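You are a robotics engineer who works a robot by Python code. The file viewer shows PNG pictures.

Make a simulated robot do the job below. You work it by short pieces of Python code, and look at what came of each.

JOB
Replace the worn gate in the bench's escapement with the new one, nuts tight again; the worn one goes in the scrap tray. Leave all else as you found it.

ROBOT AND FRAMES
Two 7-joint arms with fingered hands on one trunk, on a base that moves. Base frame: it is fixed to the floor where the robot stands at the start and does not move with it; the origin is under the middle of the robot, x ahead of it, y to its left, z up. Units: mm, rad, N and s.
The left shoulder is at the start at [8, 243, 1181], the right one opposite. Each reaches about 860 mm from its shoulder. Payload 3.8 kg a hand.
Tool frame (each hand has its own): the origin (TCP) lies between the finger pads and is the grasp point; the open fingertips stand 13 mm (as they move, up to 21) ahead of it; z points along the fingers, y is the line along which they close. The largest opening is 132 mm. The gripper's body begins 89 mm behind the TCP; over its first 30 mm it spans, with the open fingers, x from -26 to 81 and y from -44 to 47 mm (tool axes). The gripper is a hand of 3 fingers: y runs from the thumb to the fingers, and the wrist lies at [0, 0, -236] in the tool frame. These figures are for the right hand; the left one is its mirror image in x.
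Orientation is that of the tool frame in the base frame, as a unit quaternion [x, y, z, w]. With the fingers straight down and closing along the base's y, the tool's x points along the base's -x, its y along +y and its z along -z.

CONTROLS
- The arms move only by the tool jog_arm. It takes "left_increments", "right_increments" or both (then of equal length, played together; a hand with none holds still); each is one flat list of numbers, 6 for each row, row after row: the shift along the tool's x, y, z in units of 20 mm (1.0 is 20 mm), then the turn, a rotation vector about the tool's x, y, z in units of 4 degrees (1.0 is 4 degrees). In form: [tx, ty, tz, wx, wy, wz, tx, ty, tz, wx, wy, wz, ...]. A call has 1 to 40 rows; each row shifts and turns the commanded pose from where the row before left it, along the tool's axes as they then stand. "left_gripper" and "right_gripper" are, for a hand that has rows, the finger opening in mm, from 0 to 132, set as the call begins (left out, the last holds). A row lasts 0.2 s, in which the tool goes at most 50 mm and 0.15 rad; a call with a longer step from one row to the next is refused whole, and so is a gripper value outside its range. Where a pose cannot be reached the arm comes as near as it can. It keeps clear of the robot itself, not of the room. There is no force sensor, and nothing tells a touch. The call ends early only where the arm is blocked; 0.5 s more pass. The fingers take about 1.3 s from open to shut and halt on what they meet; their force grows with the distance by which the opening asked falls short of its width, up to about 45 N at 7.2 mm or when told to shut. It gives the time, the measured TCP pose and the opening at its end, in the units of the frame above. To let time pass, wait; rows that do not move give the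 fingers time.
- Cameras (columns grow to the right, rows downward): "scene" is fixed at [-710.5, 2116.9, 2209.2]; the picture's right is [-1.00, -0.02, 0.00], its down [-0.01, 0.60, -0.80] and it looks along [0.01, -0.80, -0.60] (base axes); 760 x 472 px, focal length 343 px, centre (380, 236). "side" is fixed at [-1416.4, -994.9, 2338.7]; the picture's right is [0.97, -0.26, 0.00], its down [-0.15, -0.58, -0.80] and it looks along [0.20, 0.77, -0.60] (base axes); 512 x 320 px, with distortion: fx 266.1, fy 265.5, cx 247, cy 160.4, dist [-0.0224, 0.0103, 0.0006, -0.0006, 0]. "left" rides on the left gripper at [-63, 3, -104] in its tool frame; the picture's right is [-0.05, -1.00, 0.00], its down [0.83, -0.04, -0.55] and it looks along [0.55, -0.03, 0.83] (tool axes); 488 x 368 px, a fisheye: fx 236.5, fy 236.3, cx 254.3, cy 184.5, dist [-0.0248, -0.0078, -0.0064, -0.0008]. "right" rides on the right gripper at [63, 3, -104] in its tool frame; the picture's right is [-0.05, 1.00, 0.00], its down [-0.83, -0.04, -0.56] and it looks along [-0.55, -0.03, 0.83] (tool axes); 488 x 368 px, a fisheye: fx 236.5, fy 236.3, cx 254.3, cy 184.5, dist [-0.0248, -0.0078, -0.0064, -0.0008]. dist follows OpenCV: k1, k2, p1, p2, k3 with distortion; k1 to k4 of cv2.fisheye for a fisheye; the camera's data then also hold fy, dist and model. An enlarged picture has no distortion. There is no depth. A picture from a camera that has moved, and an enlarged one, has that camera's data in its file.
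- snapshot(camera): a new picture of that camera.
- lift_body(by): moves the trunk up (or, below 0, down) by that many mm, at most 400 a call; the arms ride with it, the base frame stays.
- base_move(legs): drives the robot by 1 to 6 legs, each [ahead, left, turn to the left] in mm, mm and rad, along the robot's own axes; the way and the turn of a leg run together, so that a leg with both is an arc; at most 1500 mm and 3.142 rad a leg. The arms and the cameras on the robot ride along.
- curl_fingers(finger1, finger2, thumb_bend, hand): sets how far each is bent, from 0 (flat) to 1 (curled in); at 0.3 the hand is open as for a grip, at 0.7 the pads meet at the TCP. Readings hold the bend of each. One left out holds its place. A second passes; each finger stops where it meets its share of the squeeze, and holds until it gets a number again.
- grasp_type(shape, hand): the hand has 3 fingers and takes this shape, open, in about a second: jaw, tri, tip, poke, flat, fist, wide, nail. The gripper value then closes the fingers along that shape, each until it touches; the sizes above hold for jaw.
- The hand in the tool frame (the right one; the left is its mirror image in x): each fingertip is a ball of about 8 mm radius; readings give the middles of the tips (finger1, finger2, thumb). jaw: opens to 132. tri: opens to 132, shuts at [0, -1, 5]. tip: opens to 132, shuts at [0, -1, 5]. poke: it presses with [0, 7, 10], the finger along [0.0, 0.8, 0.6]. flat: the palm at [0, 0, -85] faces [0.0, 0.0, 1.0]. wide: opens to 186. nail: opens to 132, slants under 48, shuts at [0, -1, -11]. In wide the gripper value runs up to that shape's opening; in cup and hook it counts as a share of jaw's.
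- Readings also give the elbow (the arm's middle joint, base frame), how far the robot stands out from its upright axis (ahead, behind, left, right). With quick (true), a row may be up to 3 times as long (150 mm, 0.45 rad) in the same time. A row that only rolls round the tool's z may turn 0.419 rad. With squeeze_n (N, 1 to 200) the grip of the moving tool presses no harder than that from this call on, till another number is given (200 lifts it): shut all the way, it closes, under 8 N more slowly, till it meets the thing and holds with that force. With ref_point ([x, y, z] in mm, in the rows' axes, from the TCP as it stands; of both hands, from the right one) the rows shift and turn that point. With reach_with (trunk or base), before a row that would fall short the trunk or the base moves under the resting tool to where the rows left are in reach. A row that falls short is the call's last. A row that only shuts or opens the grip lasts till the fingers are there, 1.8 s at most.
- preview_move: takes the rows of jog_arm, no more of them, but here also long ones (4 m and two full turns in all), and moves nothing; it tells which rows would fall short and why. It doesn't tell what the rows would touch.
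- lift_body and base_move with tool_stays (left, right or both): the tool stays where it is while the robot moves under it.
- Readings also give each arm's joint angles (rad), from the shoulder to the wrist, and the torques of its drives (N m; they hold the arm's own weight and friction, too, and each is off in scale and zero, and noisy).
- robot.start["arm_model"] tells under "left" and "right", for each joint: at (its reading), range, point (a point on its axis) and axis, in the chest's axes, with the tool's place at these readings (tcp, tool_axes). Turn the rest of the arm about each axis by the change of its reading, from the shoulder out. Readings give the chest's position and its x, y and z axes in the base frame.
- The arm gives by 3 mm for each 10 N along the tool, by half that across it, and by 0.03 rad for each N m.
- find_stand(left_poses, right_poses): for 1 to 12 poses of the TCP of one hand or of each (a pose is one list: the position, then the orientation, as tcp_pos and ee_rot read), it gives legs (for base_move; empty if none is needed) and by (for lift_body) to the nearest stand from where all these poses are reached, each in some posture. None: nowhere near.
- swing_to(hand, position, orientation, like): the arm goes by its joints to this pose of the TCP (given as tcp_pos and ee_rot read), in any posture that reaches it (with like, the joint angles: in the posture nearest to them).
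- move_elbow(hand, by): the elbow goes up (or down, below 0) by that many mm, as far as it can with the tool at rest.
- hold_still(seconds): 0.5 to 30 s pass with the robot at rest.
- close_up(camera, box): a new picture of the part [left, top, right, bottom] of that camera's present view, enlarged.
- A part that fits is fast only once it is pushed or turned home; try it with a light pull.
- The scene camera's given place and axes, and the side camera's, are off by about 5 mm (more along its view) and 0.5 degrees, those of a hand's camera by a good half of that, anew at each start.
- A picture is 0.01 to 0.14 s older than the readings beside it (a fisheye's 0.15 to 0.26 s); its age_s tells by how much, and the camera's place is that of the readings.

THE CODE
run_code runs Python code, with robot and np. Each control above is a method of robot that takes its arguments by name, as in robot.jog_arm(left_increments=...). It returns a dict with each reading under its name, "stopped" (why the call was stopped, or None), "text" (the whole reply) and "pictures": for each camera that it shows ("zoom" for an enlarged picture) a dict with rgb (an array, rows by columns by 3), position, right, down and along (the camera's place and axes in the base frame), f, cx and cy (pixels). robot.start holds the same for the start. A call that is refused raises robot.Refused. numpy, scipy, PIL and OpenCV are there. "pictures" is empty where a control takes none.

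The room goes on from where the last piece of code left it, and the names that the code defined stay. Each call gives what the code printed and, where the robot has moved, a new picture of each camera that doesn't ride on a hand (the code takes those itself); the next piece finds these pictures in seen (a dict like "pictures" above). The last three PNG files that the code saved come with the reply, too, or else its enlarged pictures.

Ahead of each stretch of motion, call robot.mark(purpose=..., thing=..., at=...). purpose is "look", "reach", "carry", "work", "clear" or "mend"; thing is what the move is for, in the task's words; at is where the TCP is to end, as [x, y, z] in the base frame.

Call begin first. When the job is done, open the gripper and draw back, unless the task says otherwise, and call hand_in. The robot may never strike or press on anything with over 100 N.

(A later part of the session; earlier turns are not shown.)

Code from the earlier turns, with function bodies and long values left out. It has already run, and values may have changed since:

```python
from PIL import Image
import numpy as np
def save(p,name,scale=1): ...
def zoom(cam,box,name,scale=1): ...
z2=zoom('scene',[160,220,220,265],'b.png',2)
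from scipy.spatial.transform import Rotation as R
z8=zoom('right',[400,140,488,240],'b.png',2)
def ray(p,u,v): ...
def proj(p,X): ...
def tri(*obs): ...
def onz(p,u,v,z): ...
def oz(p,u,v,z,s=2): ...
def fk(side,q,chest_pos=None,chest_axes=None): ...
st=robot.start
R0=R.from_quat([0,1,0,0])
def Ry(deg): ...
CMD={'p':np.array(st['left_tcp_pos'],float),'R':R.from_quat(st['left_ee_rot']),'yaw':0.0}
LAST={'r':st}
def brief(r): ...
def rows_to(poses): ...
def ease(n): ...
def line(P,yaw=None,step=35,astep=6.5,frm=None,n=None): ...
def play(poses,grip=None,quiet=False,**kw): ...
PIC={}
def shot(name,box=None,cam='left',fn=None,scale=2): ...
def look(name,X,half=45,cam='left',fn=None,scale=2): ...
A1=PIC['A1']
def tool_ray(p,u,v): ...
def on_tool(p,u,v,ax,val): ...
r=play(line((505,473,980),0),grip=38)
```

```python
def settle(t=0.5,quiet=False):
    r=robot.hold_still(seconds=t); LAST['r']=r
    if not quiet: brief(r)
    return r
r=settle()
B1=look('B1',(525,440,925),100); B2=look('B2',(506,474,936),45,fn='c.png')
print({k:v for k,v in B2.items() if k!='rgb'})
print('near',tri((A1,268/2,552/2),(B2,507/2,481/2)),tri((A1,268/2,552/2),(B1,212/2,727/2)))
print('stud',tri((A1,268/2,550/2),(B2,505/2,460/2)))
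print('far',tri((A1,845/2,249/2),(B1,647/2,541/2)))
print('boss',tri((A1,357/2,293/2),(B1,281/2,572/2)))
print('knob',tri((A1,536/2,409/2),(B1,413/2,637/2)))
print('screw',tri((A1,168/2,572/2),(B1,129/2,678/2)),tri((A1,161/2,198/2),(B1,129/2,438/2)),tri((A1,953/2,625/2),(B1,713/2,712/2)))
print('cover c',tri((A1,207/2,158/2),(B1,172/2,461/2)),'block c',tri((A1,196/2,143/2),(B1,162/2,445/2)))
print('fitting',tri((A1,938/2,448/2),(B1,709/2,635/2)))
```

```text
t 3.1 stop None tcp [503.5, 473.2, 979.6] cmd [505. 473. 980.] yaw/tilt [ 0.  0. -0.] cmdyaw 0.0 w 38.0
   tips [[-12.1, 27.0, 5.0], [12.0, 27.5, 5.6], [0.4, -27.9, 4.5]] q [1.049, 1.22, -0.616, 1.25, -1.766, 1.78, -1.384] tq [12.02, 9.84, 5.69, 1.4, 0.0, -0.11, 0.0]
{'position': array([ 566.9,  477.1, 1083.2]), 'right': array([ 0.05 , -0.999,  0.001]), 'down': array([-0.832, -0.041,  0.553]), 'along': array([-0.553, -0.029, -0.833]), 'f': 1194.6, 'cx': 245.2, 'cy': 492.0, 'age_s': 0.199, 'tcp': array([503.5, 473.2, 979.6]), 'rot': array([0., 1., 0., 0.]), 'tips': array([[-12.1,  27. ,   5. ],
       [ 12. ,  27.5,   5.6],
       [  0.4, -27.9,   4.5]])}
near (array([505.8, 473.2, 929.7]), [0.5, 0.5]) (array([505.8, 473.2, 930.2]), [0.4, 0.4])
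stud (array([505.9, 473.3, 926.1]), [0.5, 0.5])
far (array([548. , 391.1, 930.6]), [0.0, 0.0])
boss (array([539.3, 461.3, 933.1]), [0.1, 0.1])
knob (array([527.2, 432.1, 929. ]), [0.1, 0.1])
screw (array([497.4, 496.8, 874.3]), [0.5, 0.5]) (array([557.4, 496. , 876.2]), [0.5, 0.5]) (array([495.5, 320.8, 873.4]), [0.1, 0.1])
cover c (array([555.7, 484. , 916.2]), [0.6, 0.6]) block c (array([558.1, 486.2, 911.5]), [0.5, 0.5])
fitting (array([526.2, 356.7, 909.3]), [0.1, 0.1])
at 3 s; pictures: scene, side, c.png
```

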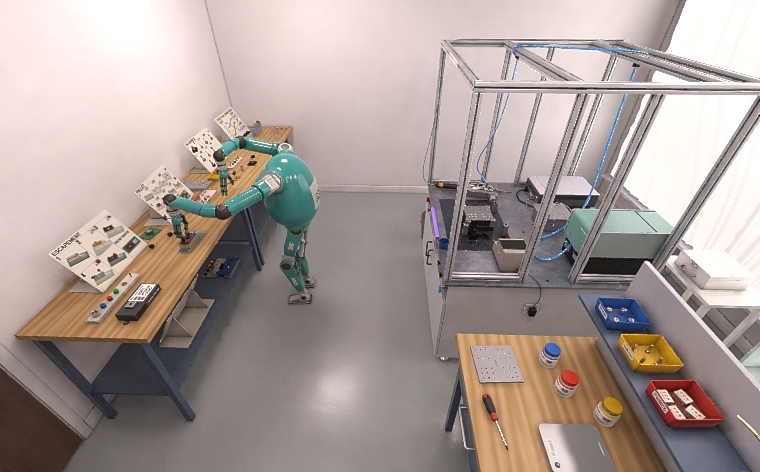

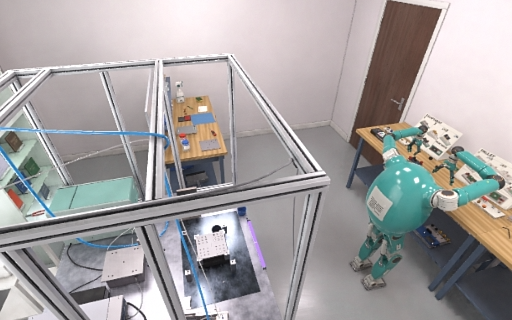

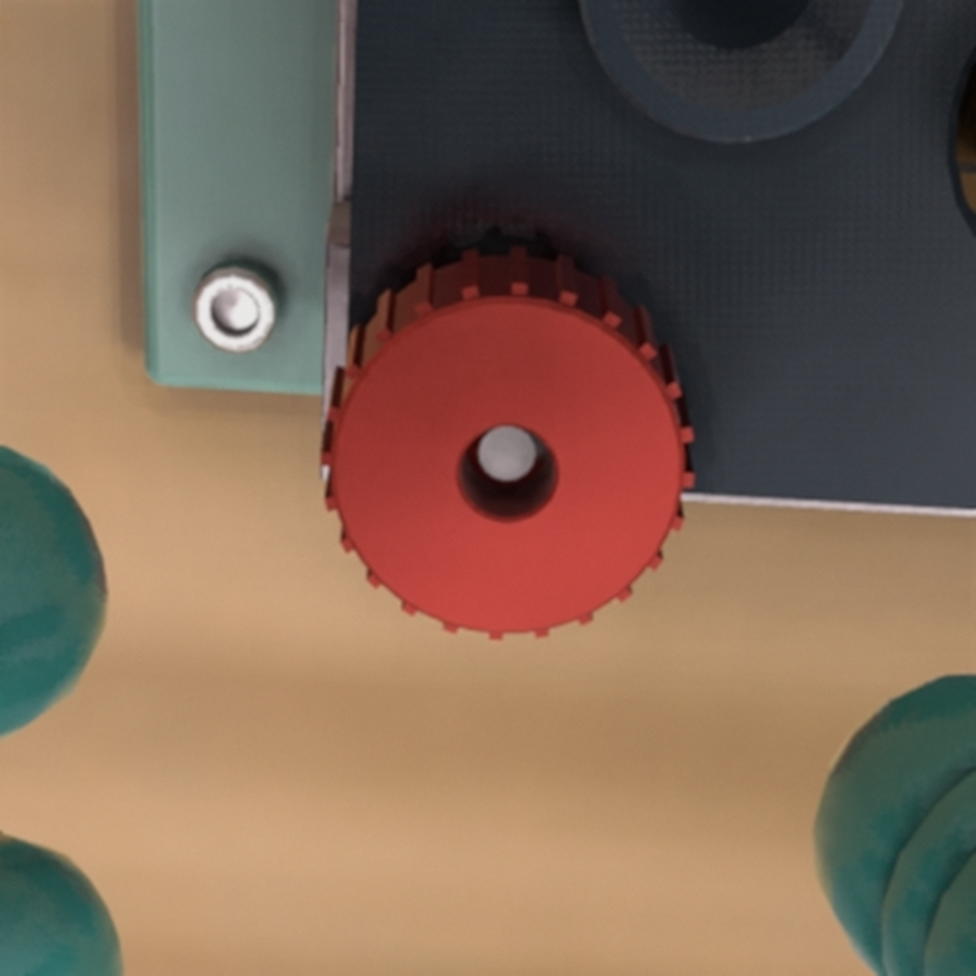

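```python
from scipy.ndimage import map_coordinates, gaussian_filter
from scipy.optimize import least_squares
from PIL import ImageDraw
CAL={'dp':np.zeros(3),'dr':np.zeros(3)}   # correction of the left camera in the tool frame
def cor(p,cal=None):
    cal=cal or CAL
    if 'rot' not in p: return p
    q=dict(p); Rm=R.from_quat(p['rot']); dR=R.from_rotvec(Rm.apply(cal['dr']))
    q['position']=p['position']+Rm.apply(cal['dp'])+p.get('shift',0)
    for k in('right','down','along'): q[k]=dR.apply(p[k])
    return q
def projN(p,X):
    X=np.asarray(X,float)-p['position']
    c=np.stack([X@p['right'],X@p['down'],X@p['along']],-1)
    f=p['f']; fy=p.get('fy',f)
    if p.get('model')=='fisheye':
        r=np.hypot(c[...,0],c[...,1]); t=np.arctan2(r,c[...,2]); k=p['dist']
        td=t*(1+k[0]*t**2+k[1]*t**4+k[2]*t**6+k[3]*t**8); x,y=c[...,0]/r*td,c[...,1]/r*td
    else: x,y=c[...,0]/c[...,2],c[...,1]/c[...,2]
    return np.stack([p['cx']+f*x,p['cy']+fy*y],-1)
def samp(p,X,sig=0):
    uv=projN(p,X)-0.5; im=p['rgb'].astype(float)
    if sig: im=gaussian_filter(im,(sig,sig,0))
    return np.stack([map_coordinates(im[...,c],[uv[...,1],uv[...,0]],order=1,cval=0) for c in range(3)],-1)
def ortho(p,c,half=30,fn=None,N=900,grid=10,marks=(),gamma=1.0):
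    p=cor(p); s=(np.arange(N)+0.5)/N*2*half-half
    Y,X=np.meshgrid(c[1]-s,c[0]-s)      # up = +x, left = +y
    im=samp(p,np.stack([X,Y,np.full_like(X,c[2])],-1))
    im=255*(im/255)**gamma
    im=Image.fromarray(im.clip(0,255).astype(np.uint8)); d=ImageDraw.Draw(im); k=N/2/half
    px=lambda x,y:(N/2-(y-c[1])*k,N/2-(x-c[0])*k)
    if grid:
        for x in np.arange(np.ceil((c[0]-half)/grid)*grid,c[0]+half,grid):
            v=px(x,0)[1]; d.line([(0,v),(25,v)],fill='yellow'); d.text((27,v-5),'%g'%x,fill='yellow')
            for y in np.arange(np.ceil((c[1]-half)/grid)*grid,c[1]+half,grid):
                u=px(0,y)[0]; d.line([(u-3,v),(u+3,v)],fill='yellow'); d.line([(u,v-3),(u,v+3)],fill='yellow')
        for y in np.arange(np.ceil((c[1]-half)/grid)*grid,c[1]+half,grid):
            u=px(0,y)[0]; d.line([(u,0),(u,25)],fill='yellow'); d.text((u-8,27),'%g'%y,fill='yellow')
    for x,y,r in marks:
        u,v=px(x,y); d.ellipse([u-r*k,v-r*k,u+r*k,v+r*k],outline='cyan')
    if fn: im.save(fn)
    return im
def fitc(p,c,r,win=1.2,ang=None,it=3,fixr=False,sig=0.7):
    p=cor(p); c=np.array(c,float)
    a=np.radians(np.arange(0,360,4) if ang is None else np.array(ang,float))
    for _ in range(it):
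        rr=r+np.arange(-win,win+1e-6,0.04)
        X=np.stack([c[0]+np.outer(np.cos(a),rr),c[1]+np.outer(np.sin(a),rr),np.full((len(a),len(rr)),c[2])],-1)
        I=samp(p,X,sig); g=np.linalg.norm(gaussian_filter(I,(0,2,0),order=(0,1,0),mode='nearest'),axis=-1)
        j=g.argmax(1); w=g.max(1); P=X[np.arange(len(a)),j][:,:2]; ok=(j>1)&(j<len(rr)-2)
        P=P[ok]; w=np.sqrt(np.minimum(w[ok]/np.median(w[ok]),1))
        s=least_squares(lambda t:w*(np.hypot(P[:,0]-t[0],P[:,1]-t[1])-(r if fixr else t[2])),[c[0],c[1],r],loss='cauchy',f_scale=0.08)
        c[:2]=s.x[:2]; r=r if fixr else s.x[2]; win=max(0.5,win*0.6)
    return c.round(2),round(float(r),2),round(float(np.mean(np.abs(s.fun)<0.12)*ok.mean()),2)
for nm in('A1','B1','B2'):
    print(nm,'hole',fitc(PIC[nm],(505.8,473.2,930),3.4),'rim',fitc(PIC[nm],(505.8,473.2,930),12,win=0.6))
for nm in('A1','B1'):
    print(nm,'far hole',fitc(PIC[nm],(548,391.1,930),3.4),'knob',fitc(PIC[nm],(527.2,432.1,929),6),'boss',fitc(PIC[nm],(539.3,461.3,933),10.5))
ortho(PIC['B1'],(527,432,916),70,'a.png',gamma=0.7); ortho(PIC['B2'],(506,473,930),25,'b.png',grid=5)
shot('Bf',[190,115,340,265],fn='c.png')
```

```text
A1 hole (array([505.41, 472.91, 930.  ]), 2.69, 0.52) rim (array([505.56, 473.59, 930.  ]), 11.97, 0.52)
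B1 hole (array([506.52, 472.73, 930.  ]), 3.24, 0.63) rim (array([506.51, 472.92, 930.  ]), 12.09, 0.39)
B2 hole (array([506.42, 472.72, 930.  ]), 3.37, 0.88) rim (array([506.51, 473.19, 930.  ]), 12.02, 0.37)
A1 far hole (array([547.91, 390.84, 930.  ]), 3.27, 0.84) knob (array([526.63, 431.84, 929.  ]), 6.33, 0.54) boss (array([538.93, 461.45, 933.  ]), 9.87, 0.84)
B1 far hole (array([548.47, 390.59, 930.  ]), 3.29, 0.71) knob (array([526.99, 431.62, 929.  ]), 6.01, 0.52) boss (array([539.41, 460.56, 933.  ]), 9.81, 0.68)
at 3 s; pictures: a.png, b.png, c.png
```

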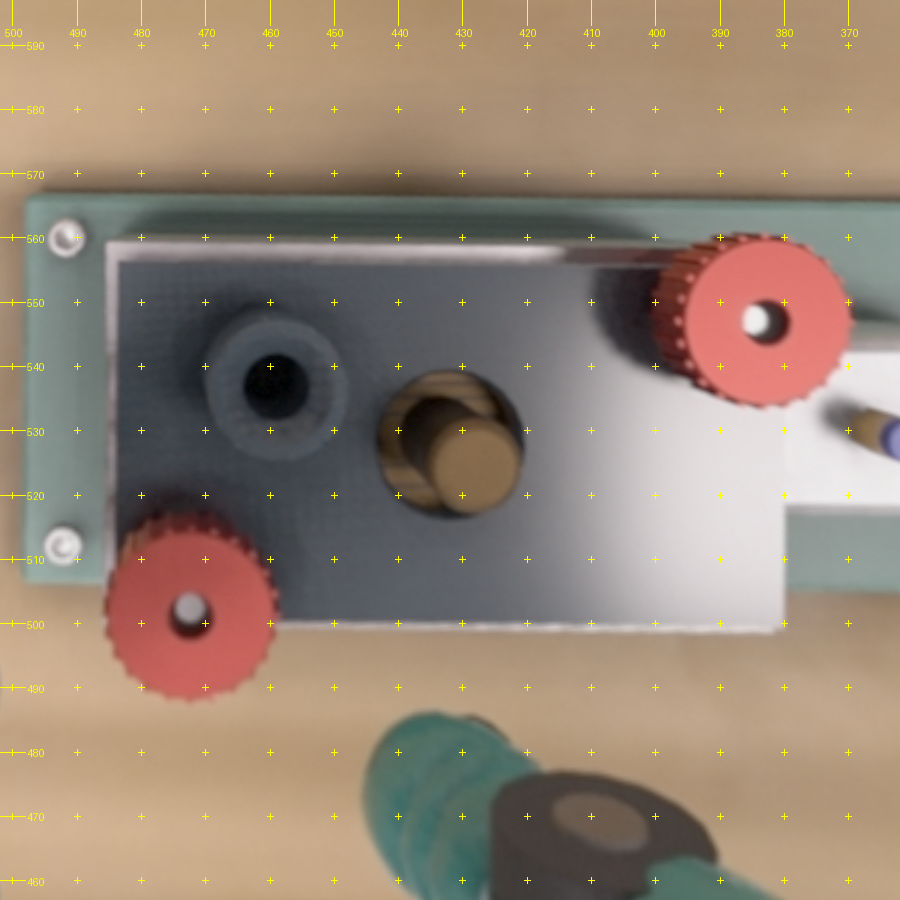

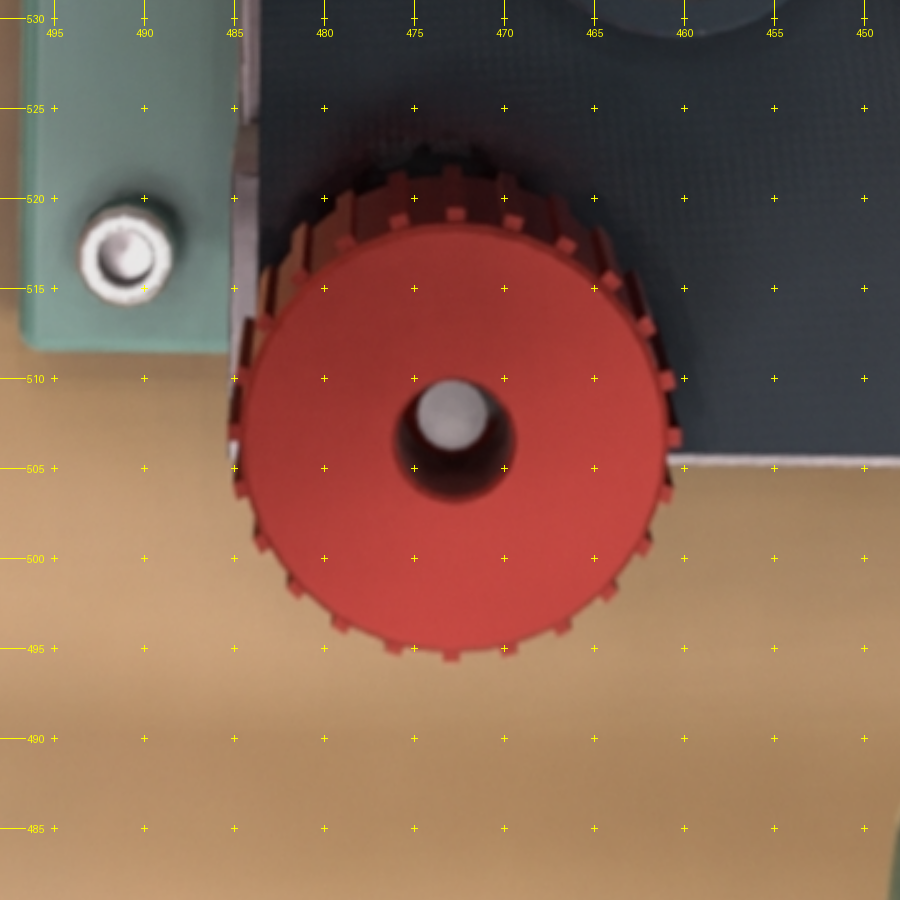

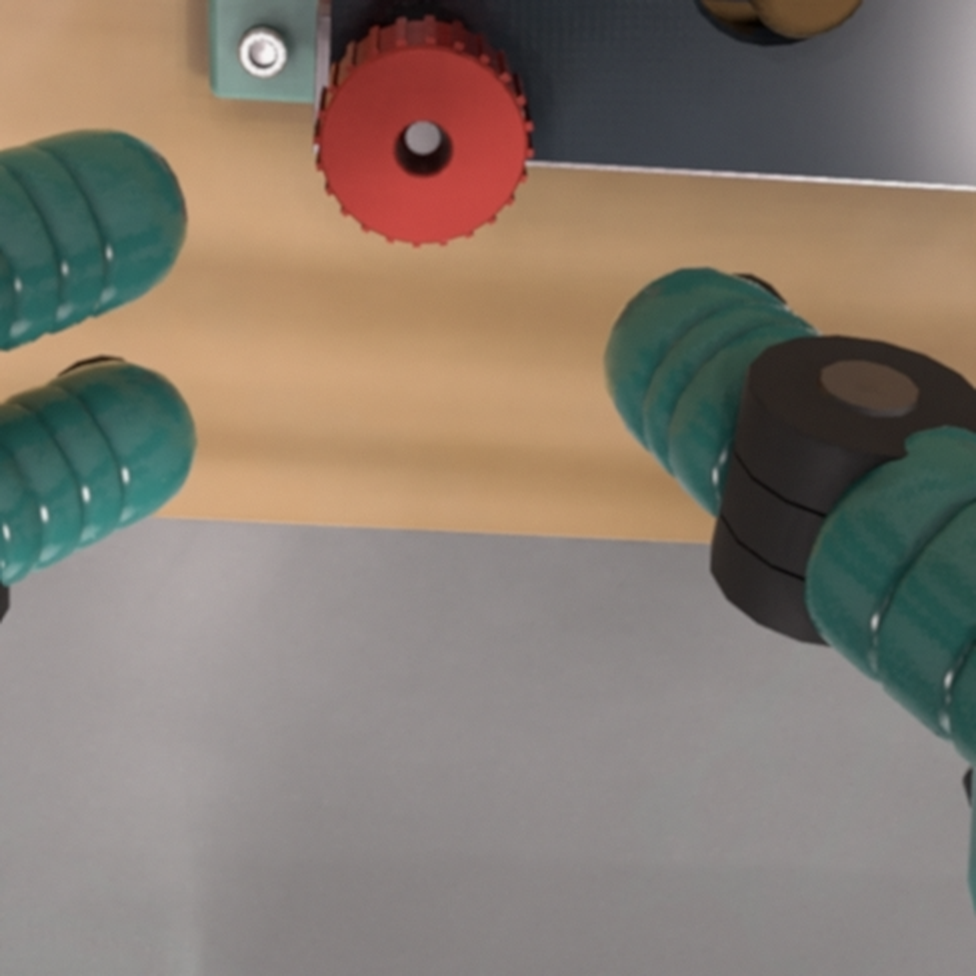

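```python
def tips_world(p): return R.from_quat(p['rot']).apply(p['tips'])+p['tcp']
def draw_tips(p,fn,scale=2,rad=8):
    q=cor(p); im=Image.fromarray(p['rgb'].astype(np.uint8)).resize((p['rgb'].shape[1]*scale,p['rgb'].shape[0]*scale),Image.LANCZOS); d=ImageDraw.Draw(im)
    for T in tips_world(p):
        v=T-q['position']; v/=np.linalg.norm(v); a=np.cross(v,[0,1,0.]); a/=np.linalg.norm(a); b=np.cross(v,a)
        pts=[tuple(proj(q,T+rad*(a*np.cos(t)+b*np.sin(t)))*scale) for t in np.linspace(0,2*np.pi,60)]
        d.line(pts,fill='yellow')
    im.save(fn)
shot('Bf',[165,110,345,290]); draw_tips(PIC['Bf'],'a.png')
```

```text
at 3 s; pictures: a.png
```

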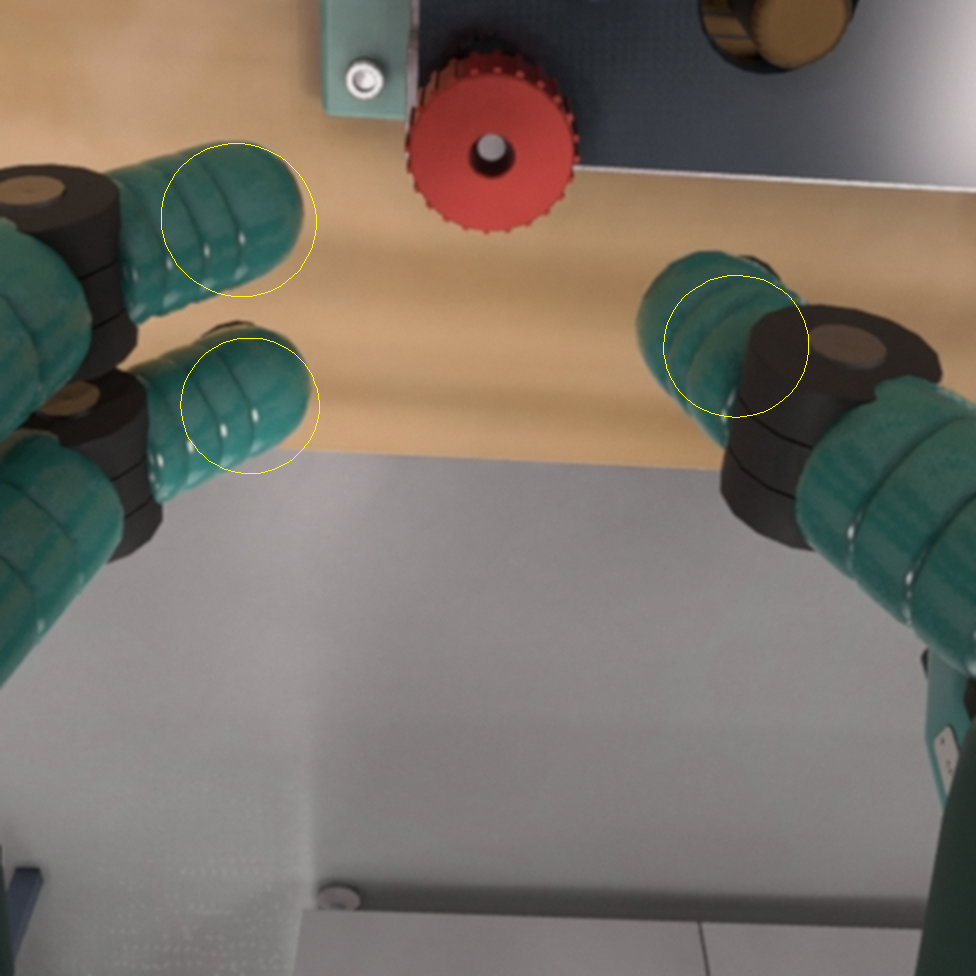

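```python
r=play(line((505.5,470.5,952),-46))
r=settle()
C1=look('C1',(520,455,925),85,fn='a.png'); C2=look('C2',(506,473,930),45,fn='b.png')
C3=look('C3',(548,391,930),45); 
print('hole',fitc(C2,(505.8,473.2,930),3.4,win=2.5),'boss',fitc(C1,(539.3,461,933),9.9,win=2.5),'knob',fitc(C1,(527,431.7,929),6.2,win=2.5))
shot('C0',fn='c.png')
```

```text
t 5.0 stop None tcp [504.9, 471.8, 951.0] cmd [505.5 470.5 952. ] yaw/tilt [-46.16   0.11   0.04] cmdyaw -46.0 w 38.0
   tips [[-12.1, 27.0, 5.0], [12.0, 27.5, 5.6], [0.4, -27.9, 4.5]] q [1.03, 1.218, -0.681, 1.255, -1.749, 1.703, -2.178] tq [11.56, 10.93, 5.75, 1.16, 0.07, -0.16, -0.02]
t 5.5 stop None tcp [504.8, 472.0, 951.1] cmd [505.5 470.5 952. ] yaw/tilt [-46.16   0.21   0.09] cmdyaw -46.0 w 38.0
   tips [[-12.1, 27.0, 5.0], [12.0, 27.5, 5.6], [0.4, -27.9, 4.5]] q [1.03, 1.218, -0.679, 1.255, -1.749, 1.703, -2.176] tq [12.07, 10.81, 5.9, 1.45, 0.0, -0.05, 0.04]
hole (array([506.18, 470.87, 930.  ]), 3.43, 0.89) boss (array([539.28, 458.89, 933.  ]), 9.83, 0.84) knob (array([527.53, 429.6 , 929.  ]), 6.77, 0.59)
at 5 s; pictures: scene, side, a.png, b.png, c.png
```

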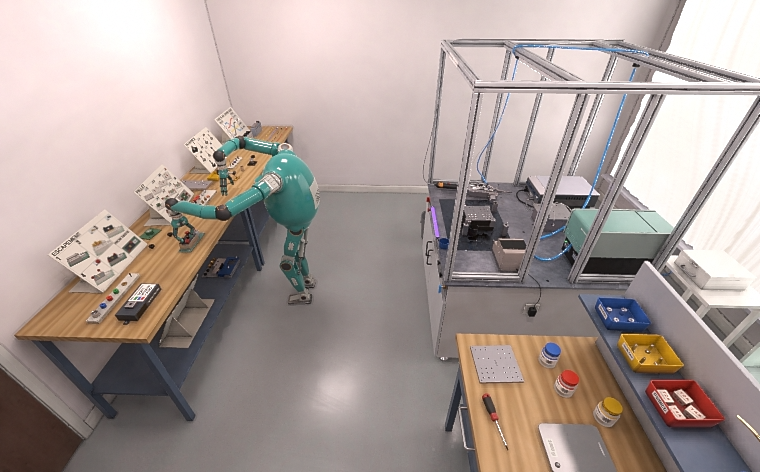

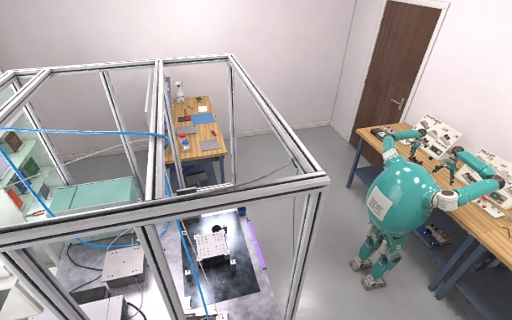

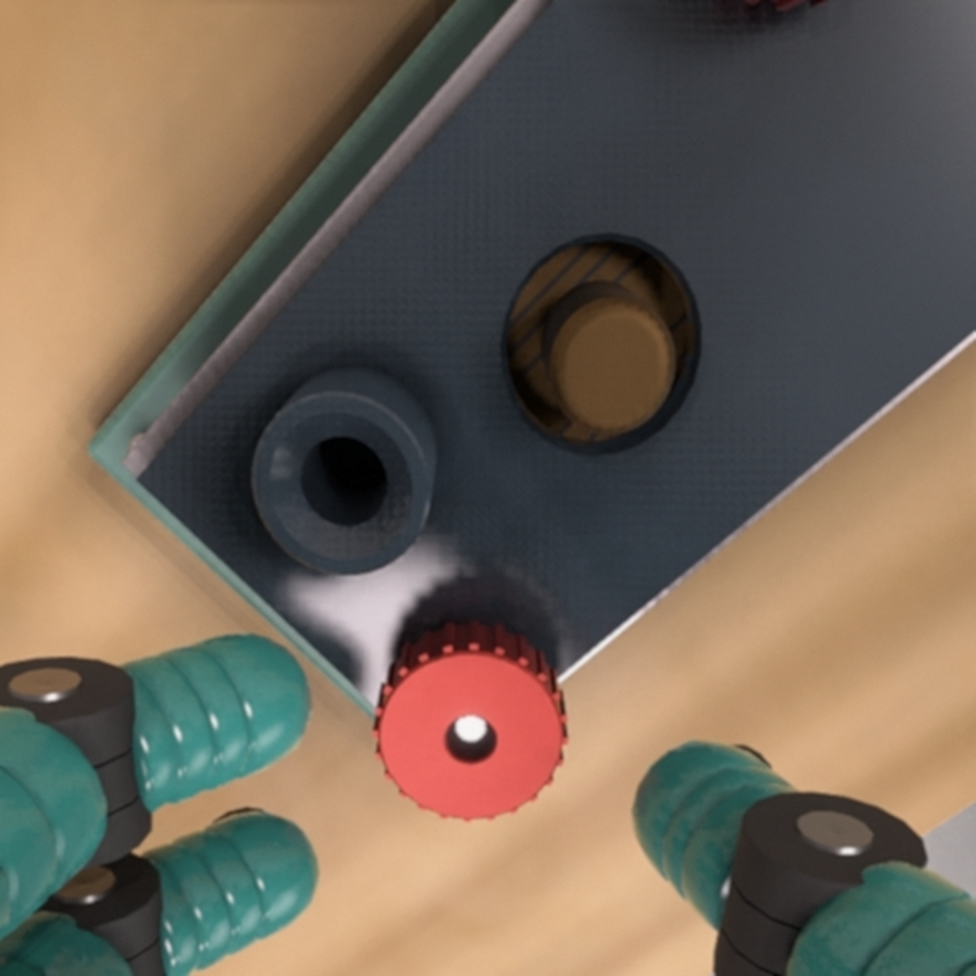

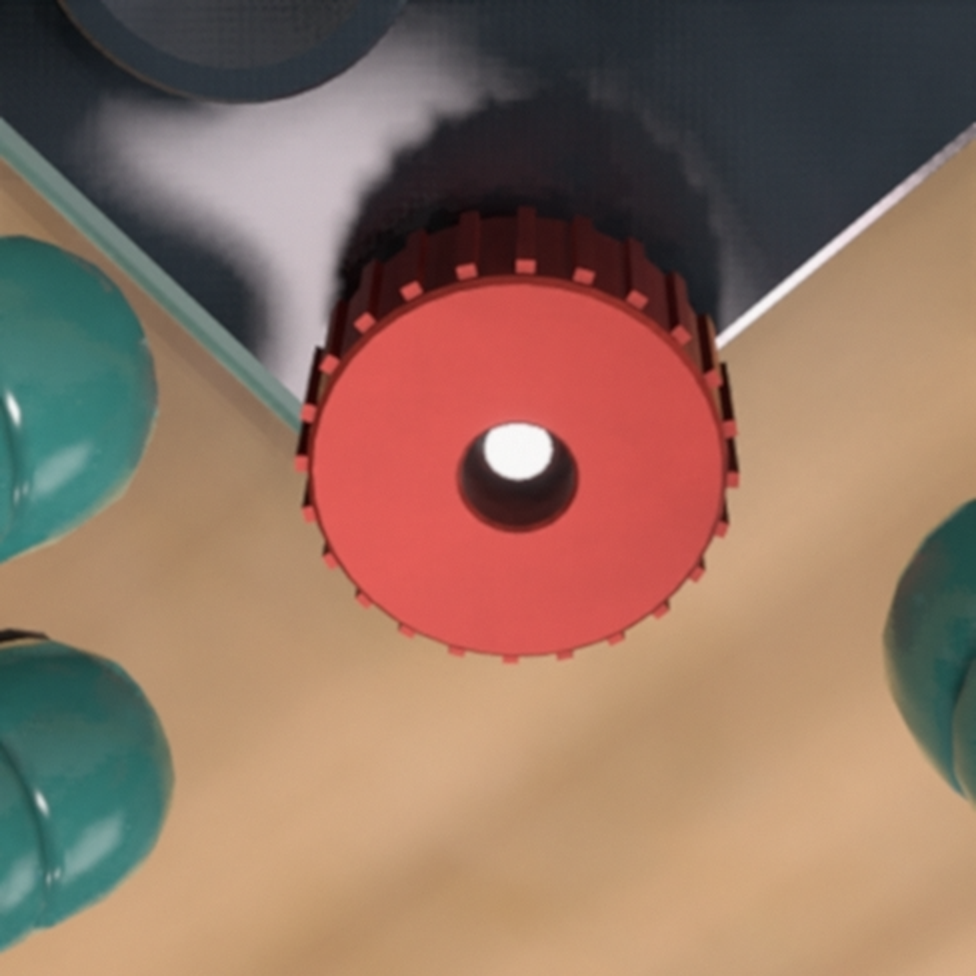

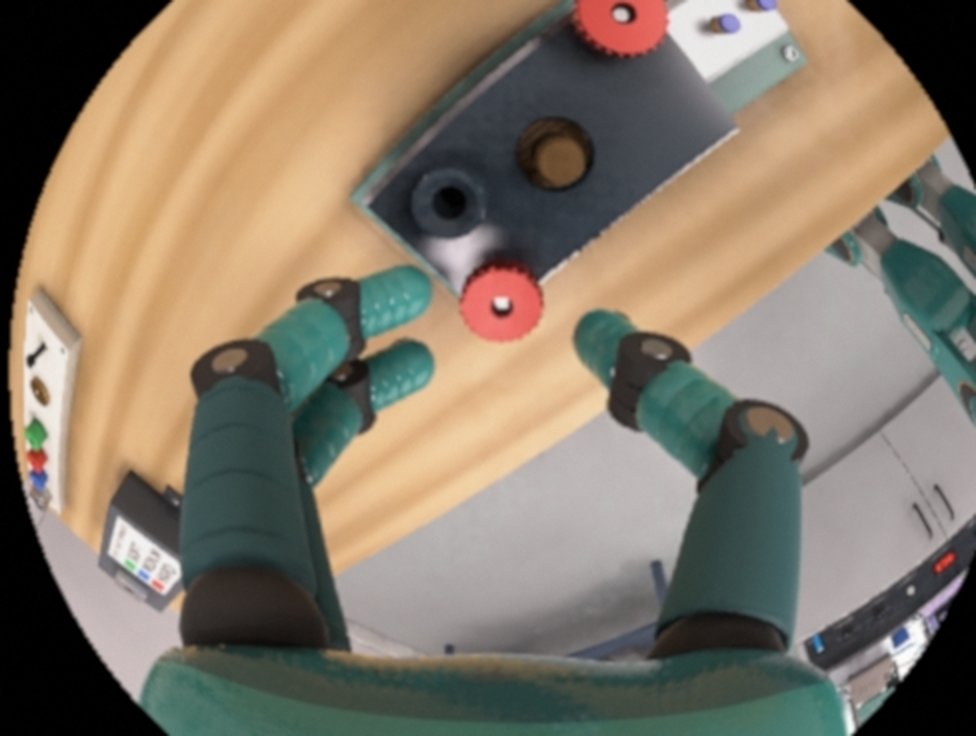

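```python
CAL['dp']=np.array([2.0,-1.1,0])
S=look('S1',(505,472,935),14,cam='scene')
tw=tips_world(S); print(tw)
S_=dict(S); 
im=Image.fromarray(S['rgb'].astype(np.uint8)).resize((1520,944),Image.LANCZOS); d=ImageDraw.Draw(im)
Sx={k:v for k,v in S.items() if k!='rot'}
for T in tw: print(proj(Sx,T)*2)
print('nut',proj(Sx,(504.4,471.6,930))*2,'px per mm',S['f']*2/np.linalg.norm(S['position']-tw[0]),'dz',(proj(Sx,(504.4,471.6,931))-proj(Sx,(504.4,471.6,930)))*2,'dx',(proj(Sx,(505.4,471.6,930))-proj(Sx,(504.4,471.6,930)))*2,'dy',(proj(Sx,(504.4,472.6,930))-proj(Sx,(504.4,471.6,930)))*2)
im.save('a.png')
shot('Cf1',[170,120,230,180],fn='b.png'); shot('Cf2',[275,140,335,200],fn='c.png')
```

```text
[[532.636 481.984 946.013]
 [516.301 499.713 945.501]
 [484.384 452.969 946.645]]
[569.742 456.804]
[611.271 516.881]
[890.832 365.184]
nut [771.552 491.998] px per mm 4.549979462745647 dz [-1.781 -4.144] dx [-5.18  -0.056] dy [-2.442  3.181]
at 5 s; pictures: a.png, b.png, c.png
```

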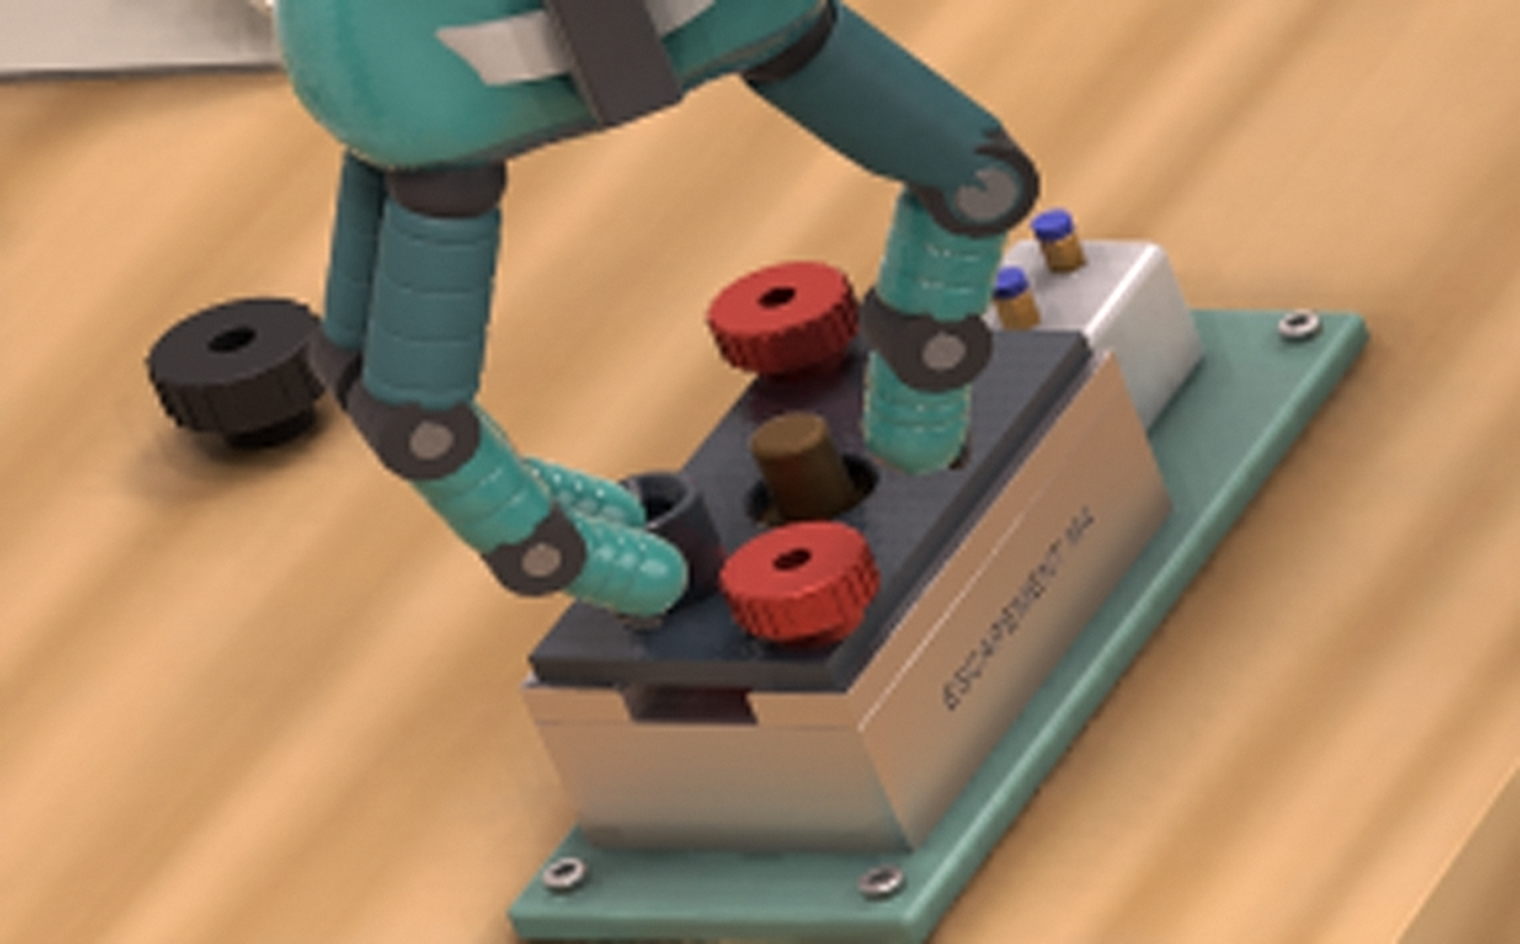

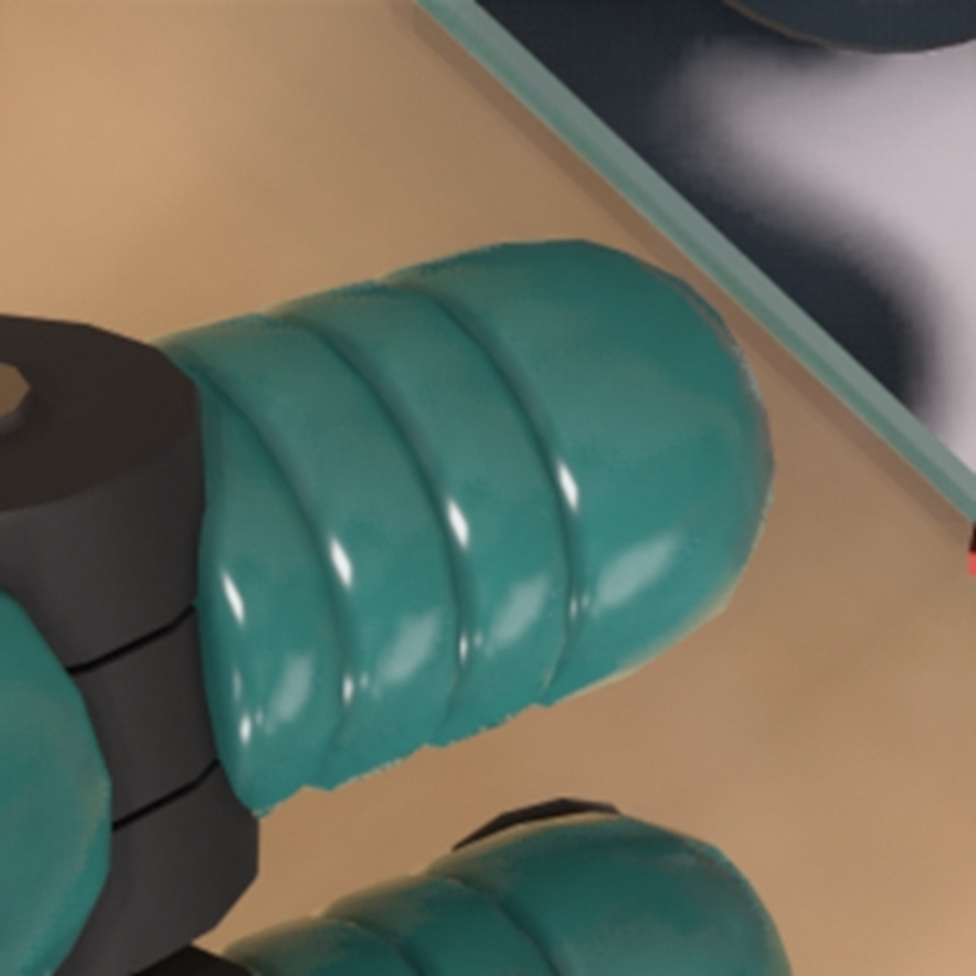

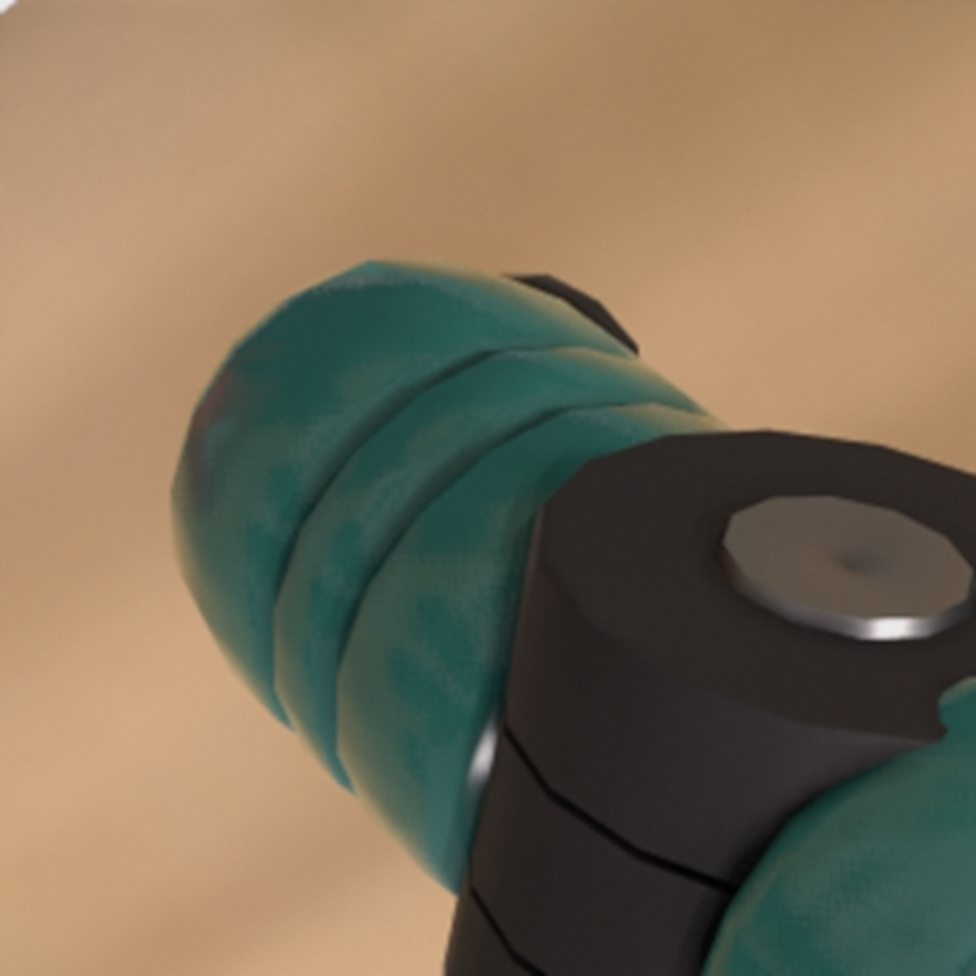

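```python
def yv(yaw): return np.array([-np.sin(np.radians(yaw)),np.cos(np.radians(yaw)),0])
def xv(yaw): return np.array([-np.cos(np.radians(yaw)),-np.sin(np.radians(yaw)),0])
r=play(line((504.2,469.5,931.8),-46,n=3),grip=32)
r=settle()
D1=look('D1',(504.4,471.6,930),60,fn='a.png')
print('hole',fitc(D1,(504.4,471.6,930),3.4,win=2))
look('S2',(505,472,935),14,cam='scene',fn='b.png')
```

```text
t 6.5 stop None tcp [504.5, 468.6, 930.5] cmd [504.2 469.5 931.8] yaw/tilt [-46.05   0.06   0.15] cmdyaw -46.0 w 31.0
   tips [[-12.3, 24.9, 4.9], [12.4, 25.0, 4.8], [0.8, -25.2, 4.0]] q [0.998, 1.208, -0.688, 1.257, -1.758, 1.663, -2.173] tq [12.36, 10.24, 5.88, 1.3, 0.0, -0.08, -0.02]
t 7.0 stop None tcp [504.5, 468.5, 930.7] cmd [504.2 469.5 931.8] yaw/tilt [-46.16   0.    -0.  ] cmdyaw -46.0 w 32.1
   tips [[-12.3, 24.9, 4.9], [12.4, 25.0, 4.8], [0.8, -25.2, 4.0]] q [0.998, 1.208, -0.688, 1.257, -1.758, 1.665, -2.173] tq [12.18, 10.67, 5.98, 1.45, 0.02, -0.09, 0.01]
hole (array([505.12, 472.07, 930.  ]), 3.4, 0.91)
at 7 s; pictures: scene, side, a.png, b.png
```

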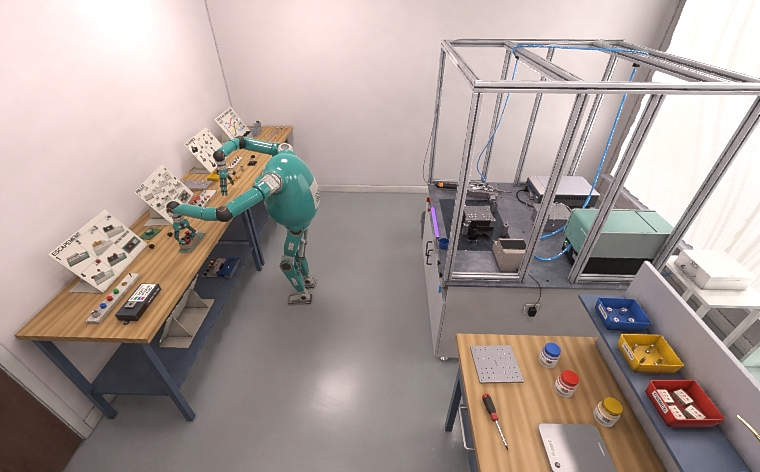

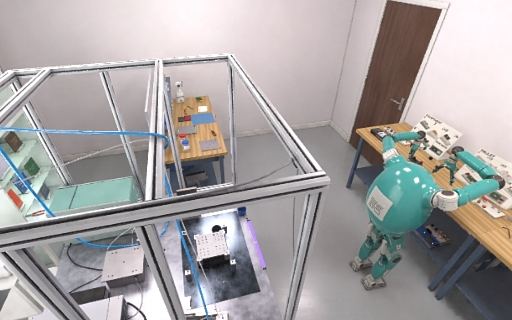

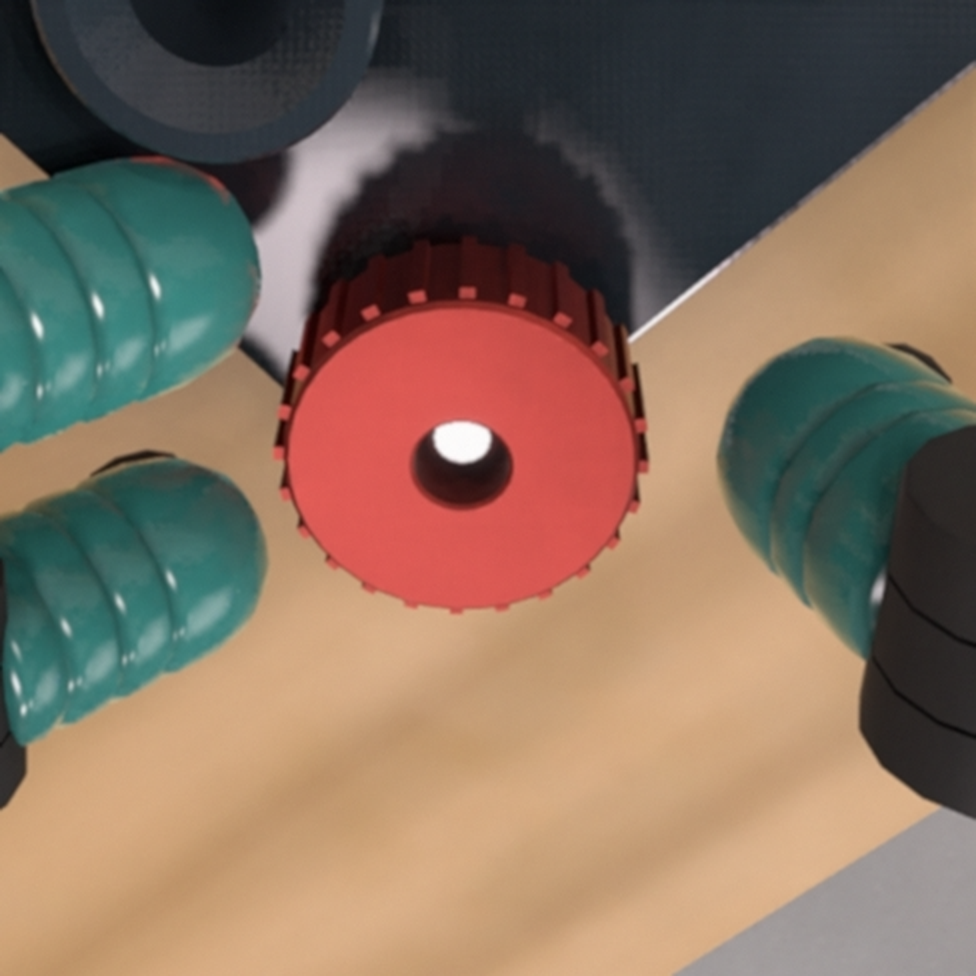

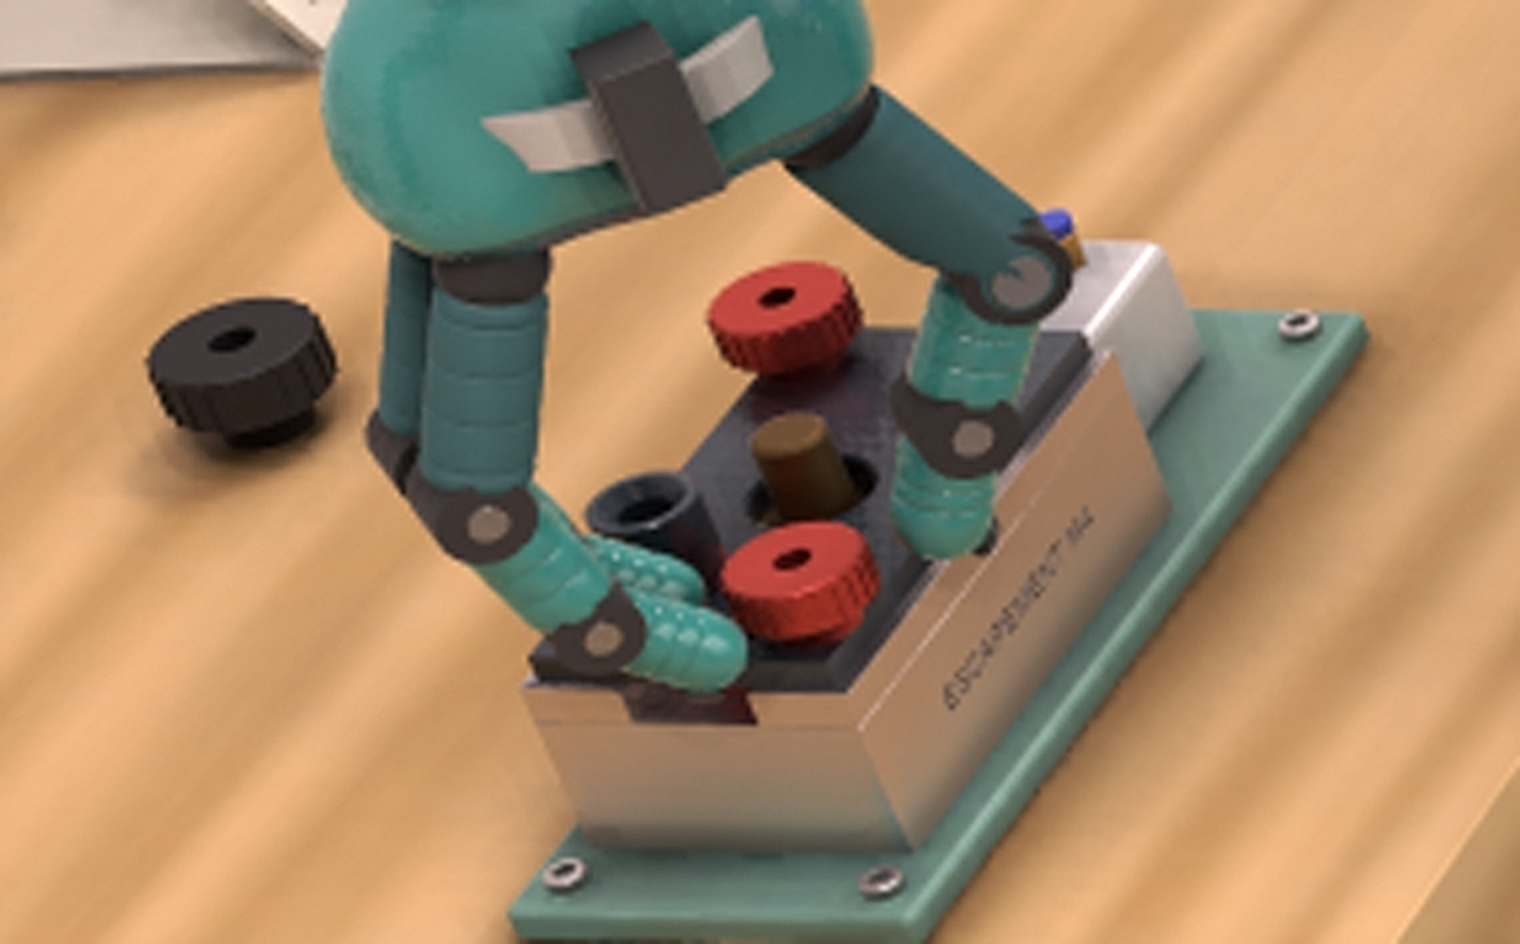

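```python
def here(n=1): return [(CMD['p'].copy(),CMD['yaw'])]*n
robot.mark(purpose='work',thing='near nut: unscrew',at=[504,470,934])
r=play(here(),grip=0)
E1=look('E1',(504.4,471.6,930),60,fn='a.png')
print('hole',fitc(E1,(504.4,471.6,930),3.4,win=2))
print(r['left_bend'])
```

```text
t 8.7 stop None tcp [504.3, 469.3, 930.6] cmd [504.2 469.5 931.8] yaw/tilt [-46.16  -0.04   0.11] cmdyaw -46.0 w 18.8
   tips [[-11.9, 16.2, 4.8], [11.3, 15.2, 3.5], [-0.5, -16.2, 3.0]] q [0.997, 1.208, -0.689, 1.26, -1.759, 1.662, -2.173] tq [14.65, 13.01, 7.44, 0.75, -0.74, -0.51, -0.02]
hole (array([504.82, 470.95, 930.  ]), 3.41, 0.91)
[0.66, 0.66, 0.65]
at 9 s; pictures: scene, side, a.png
```

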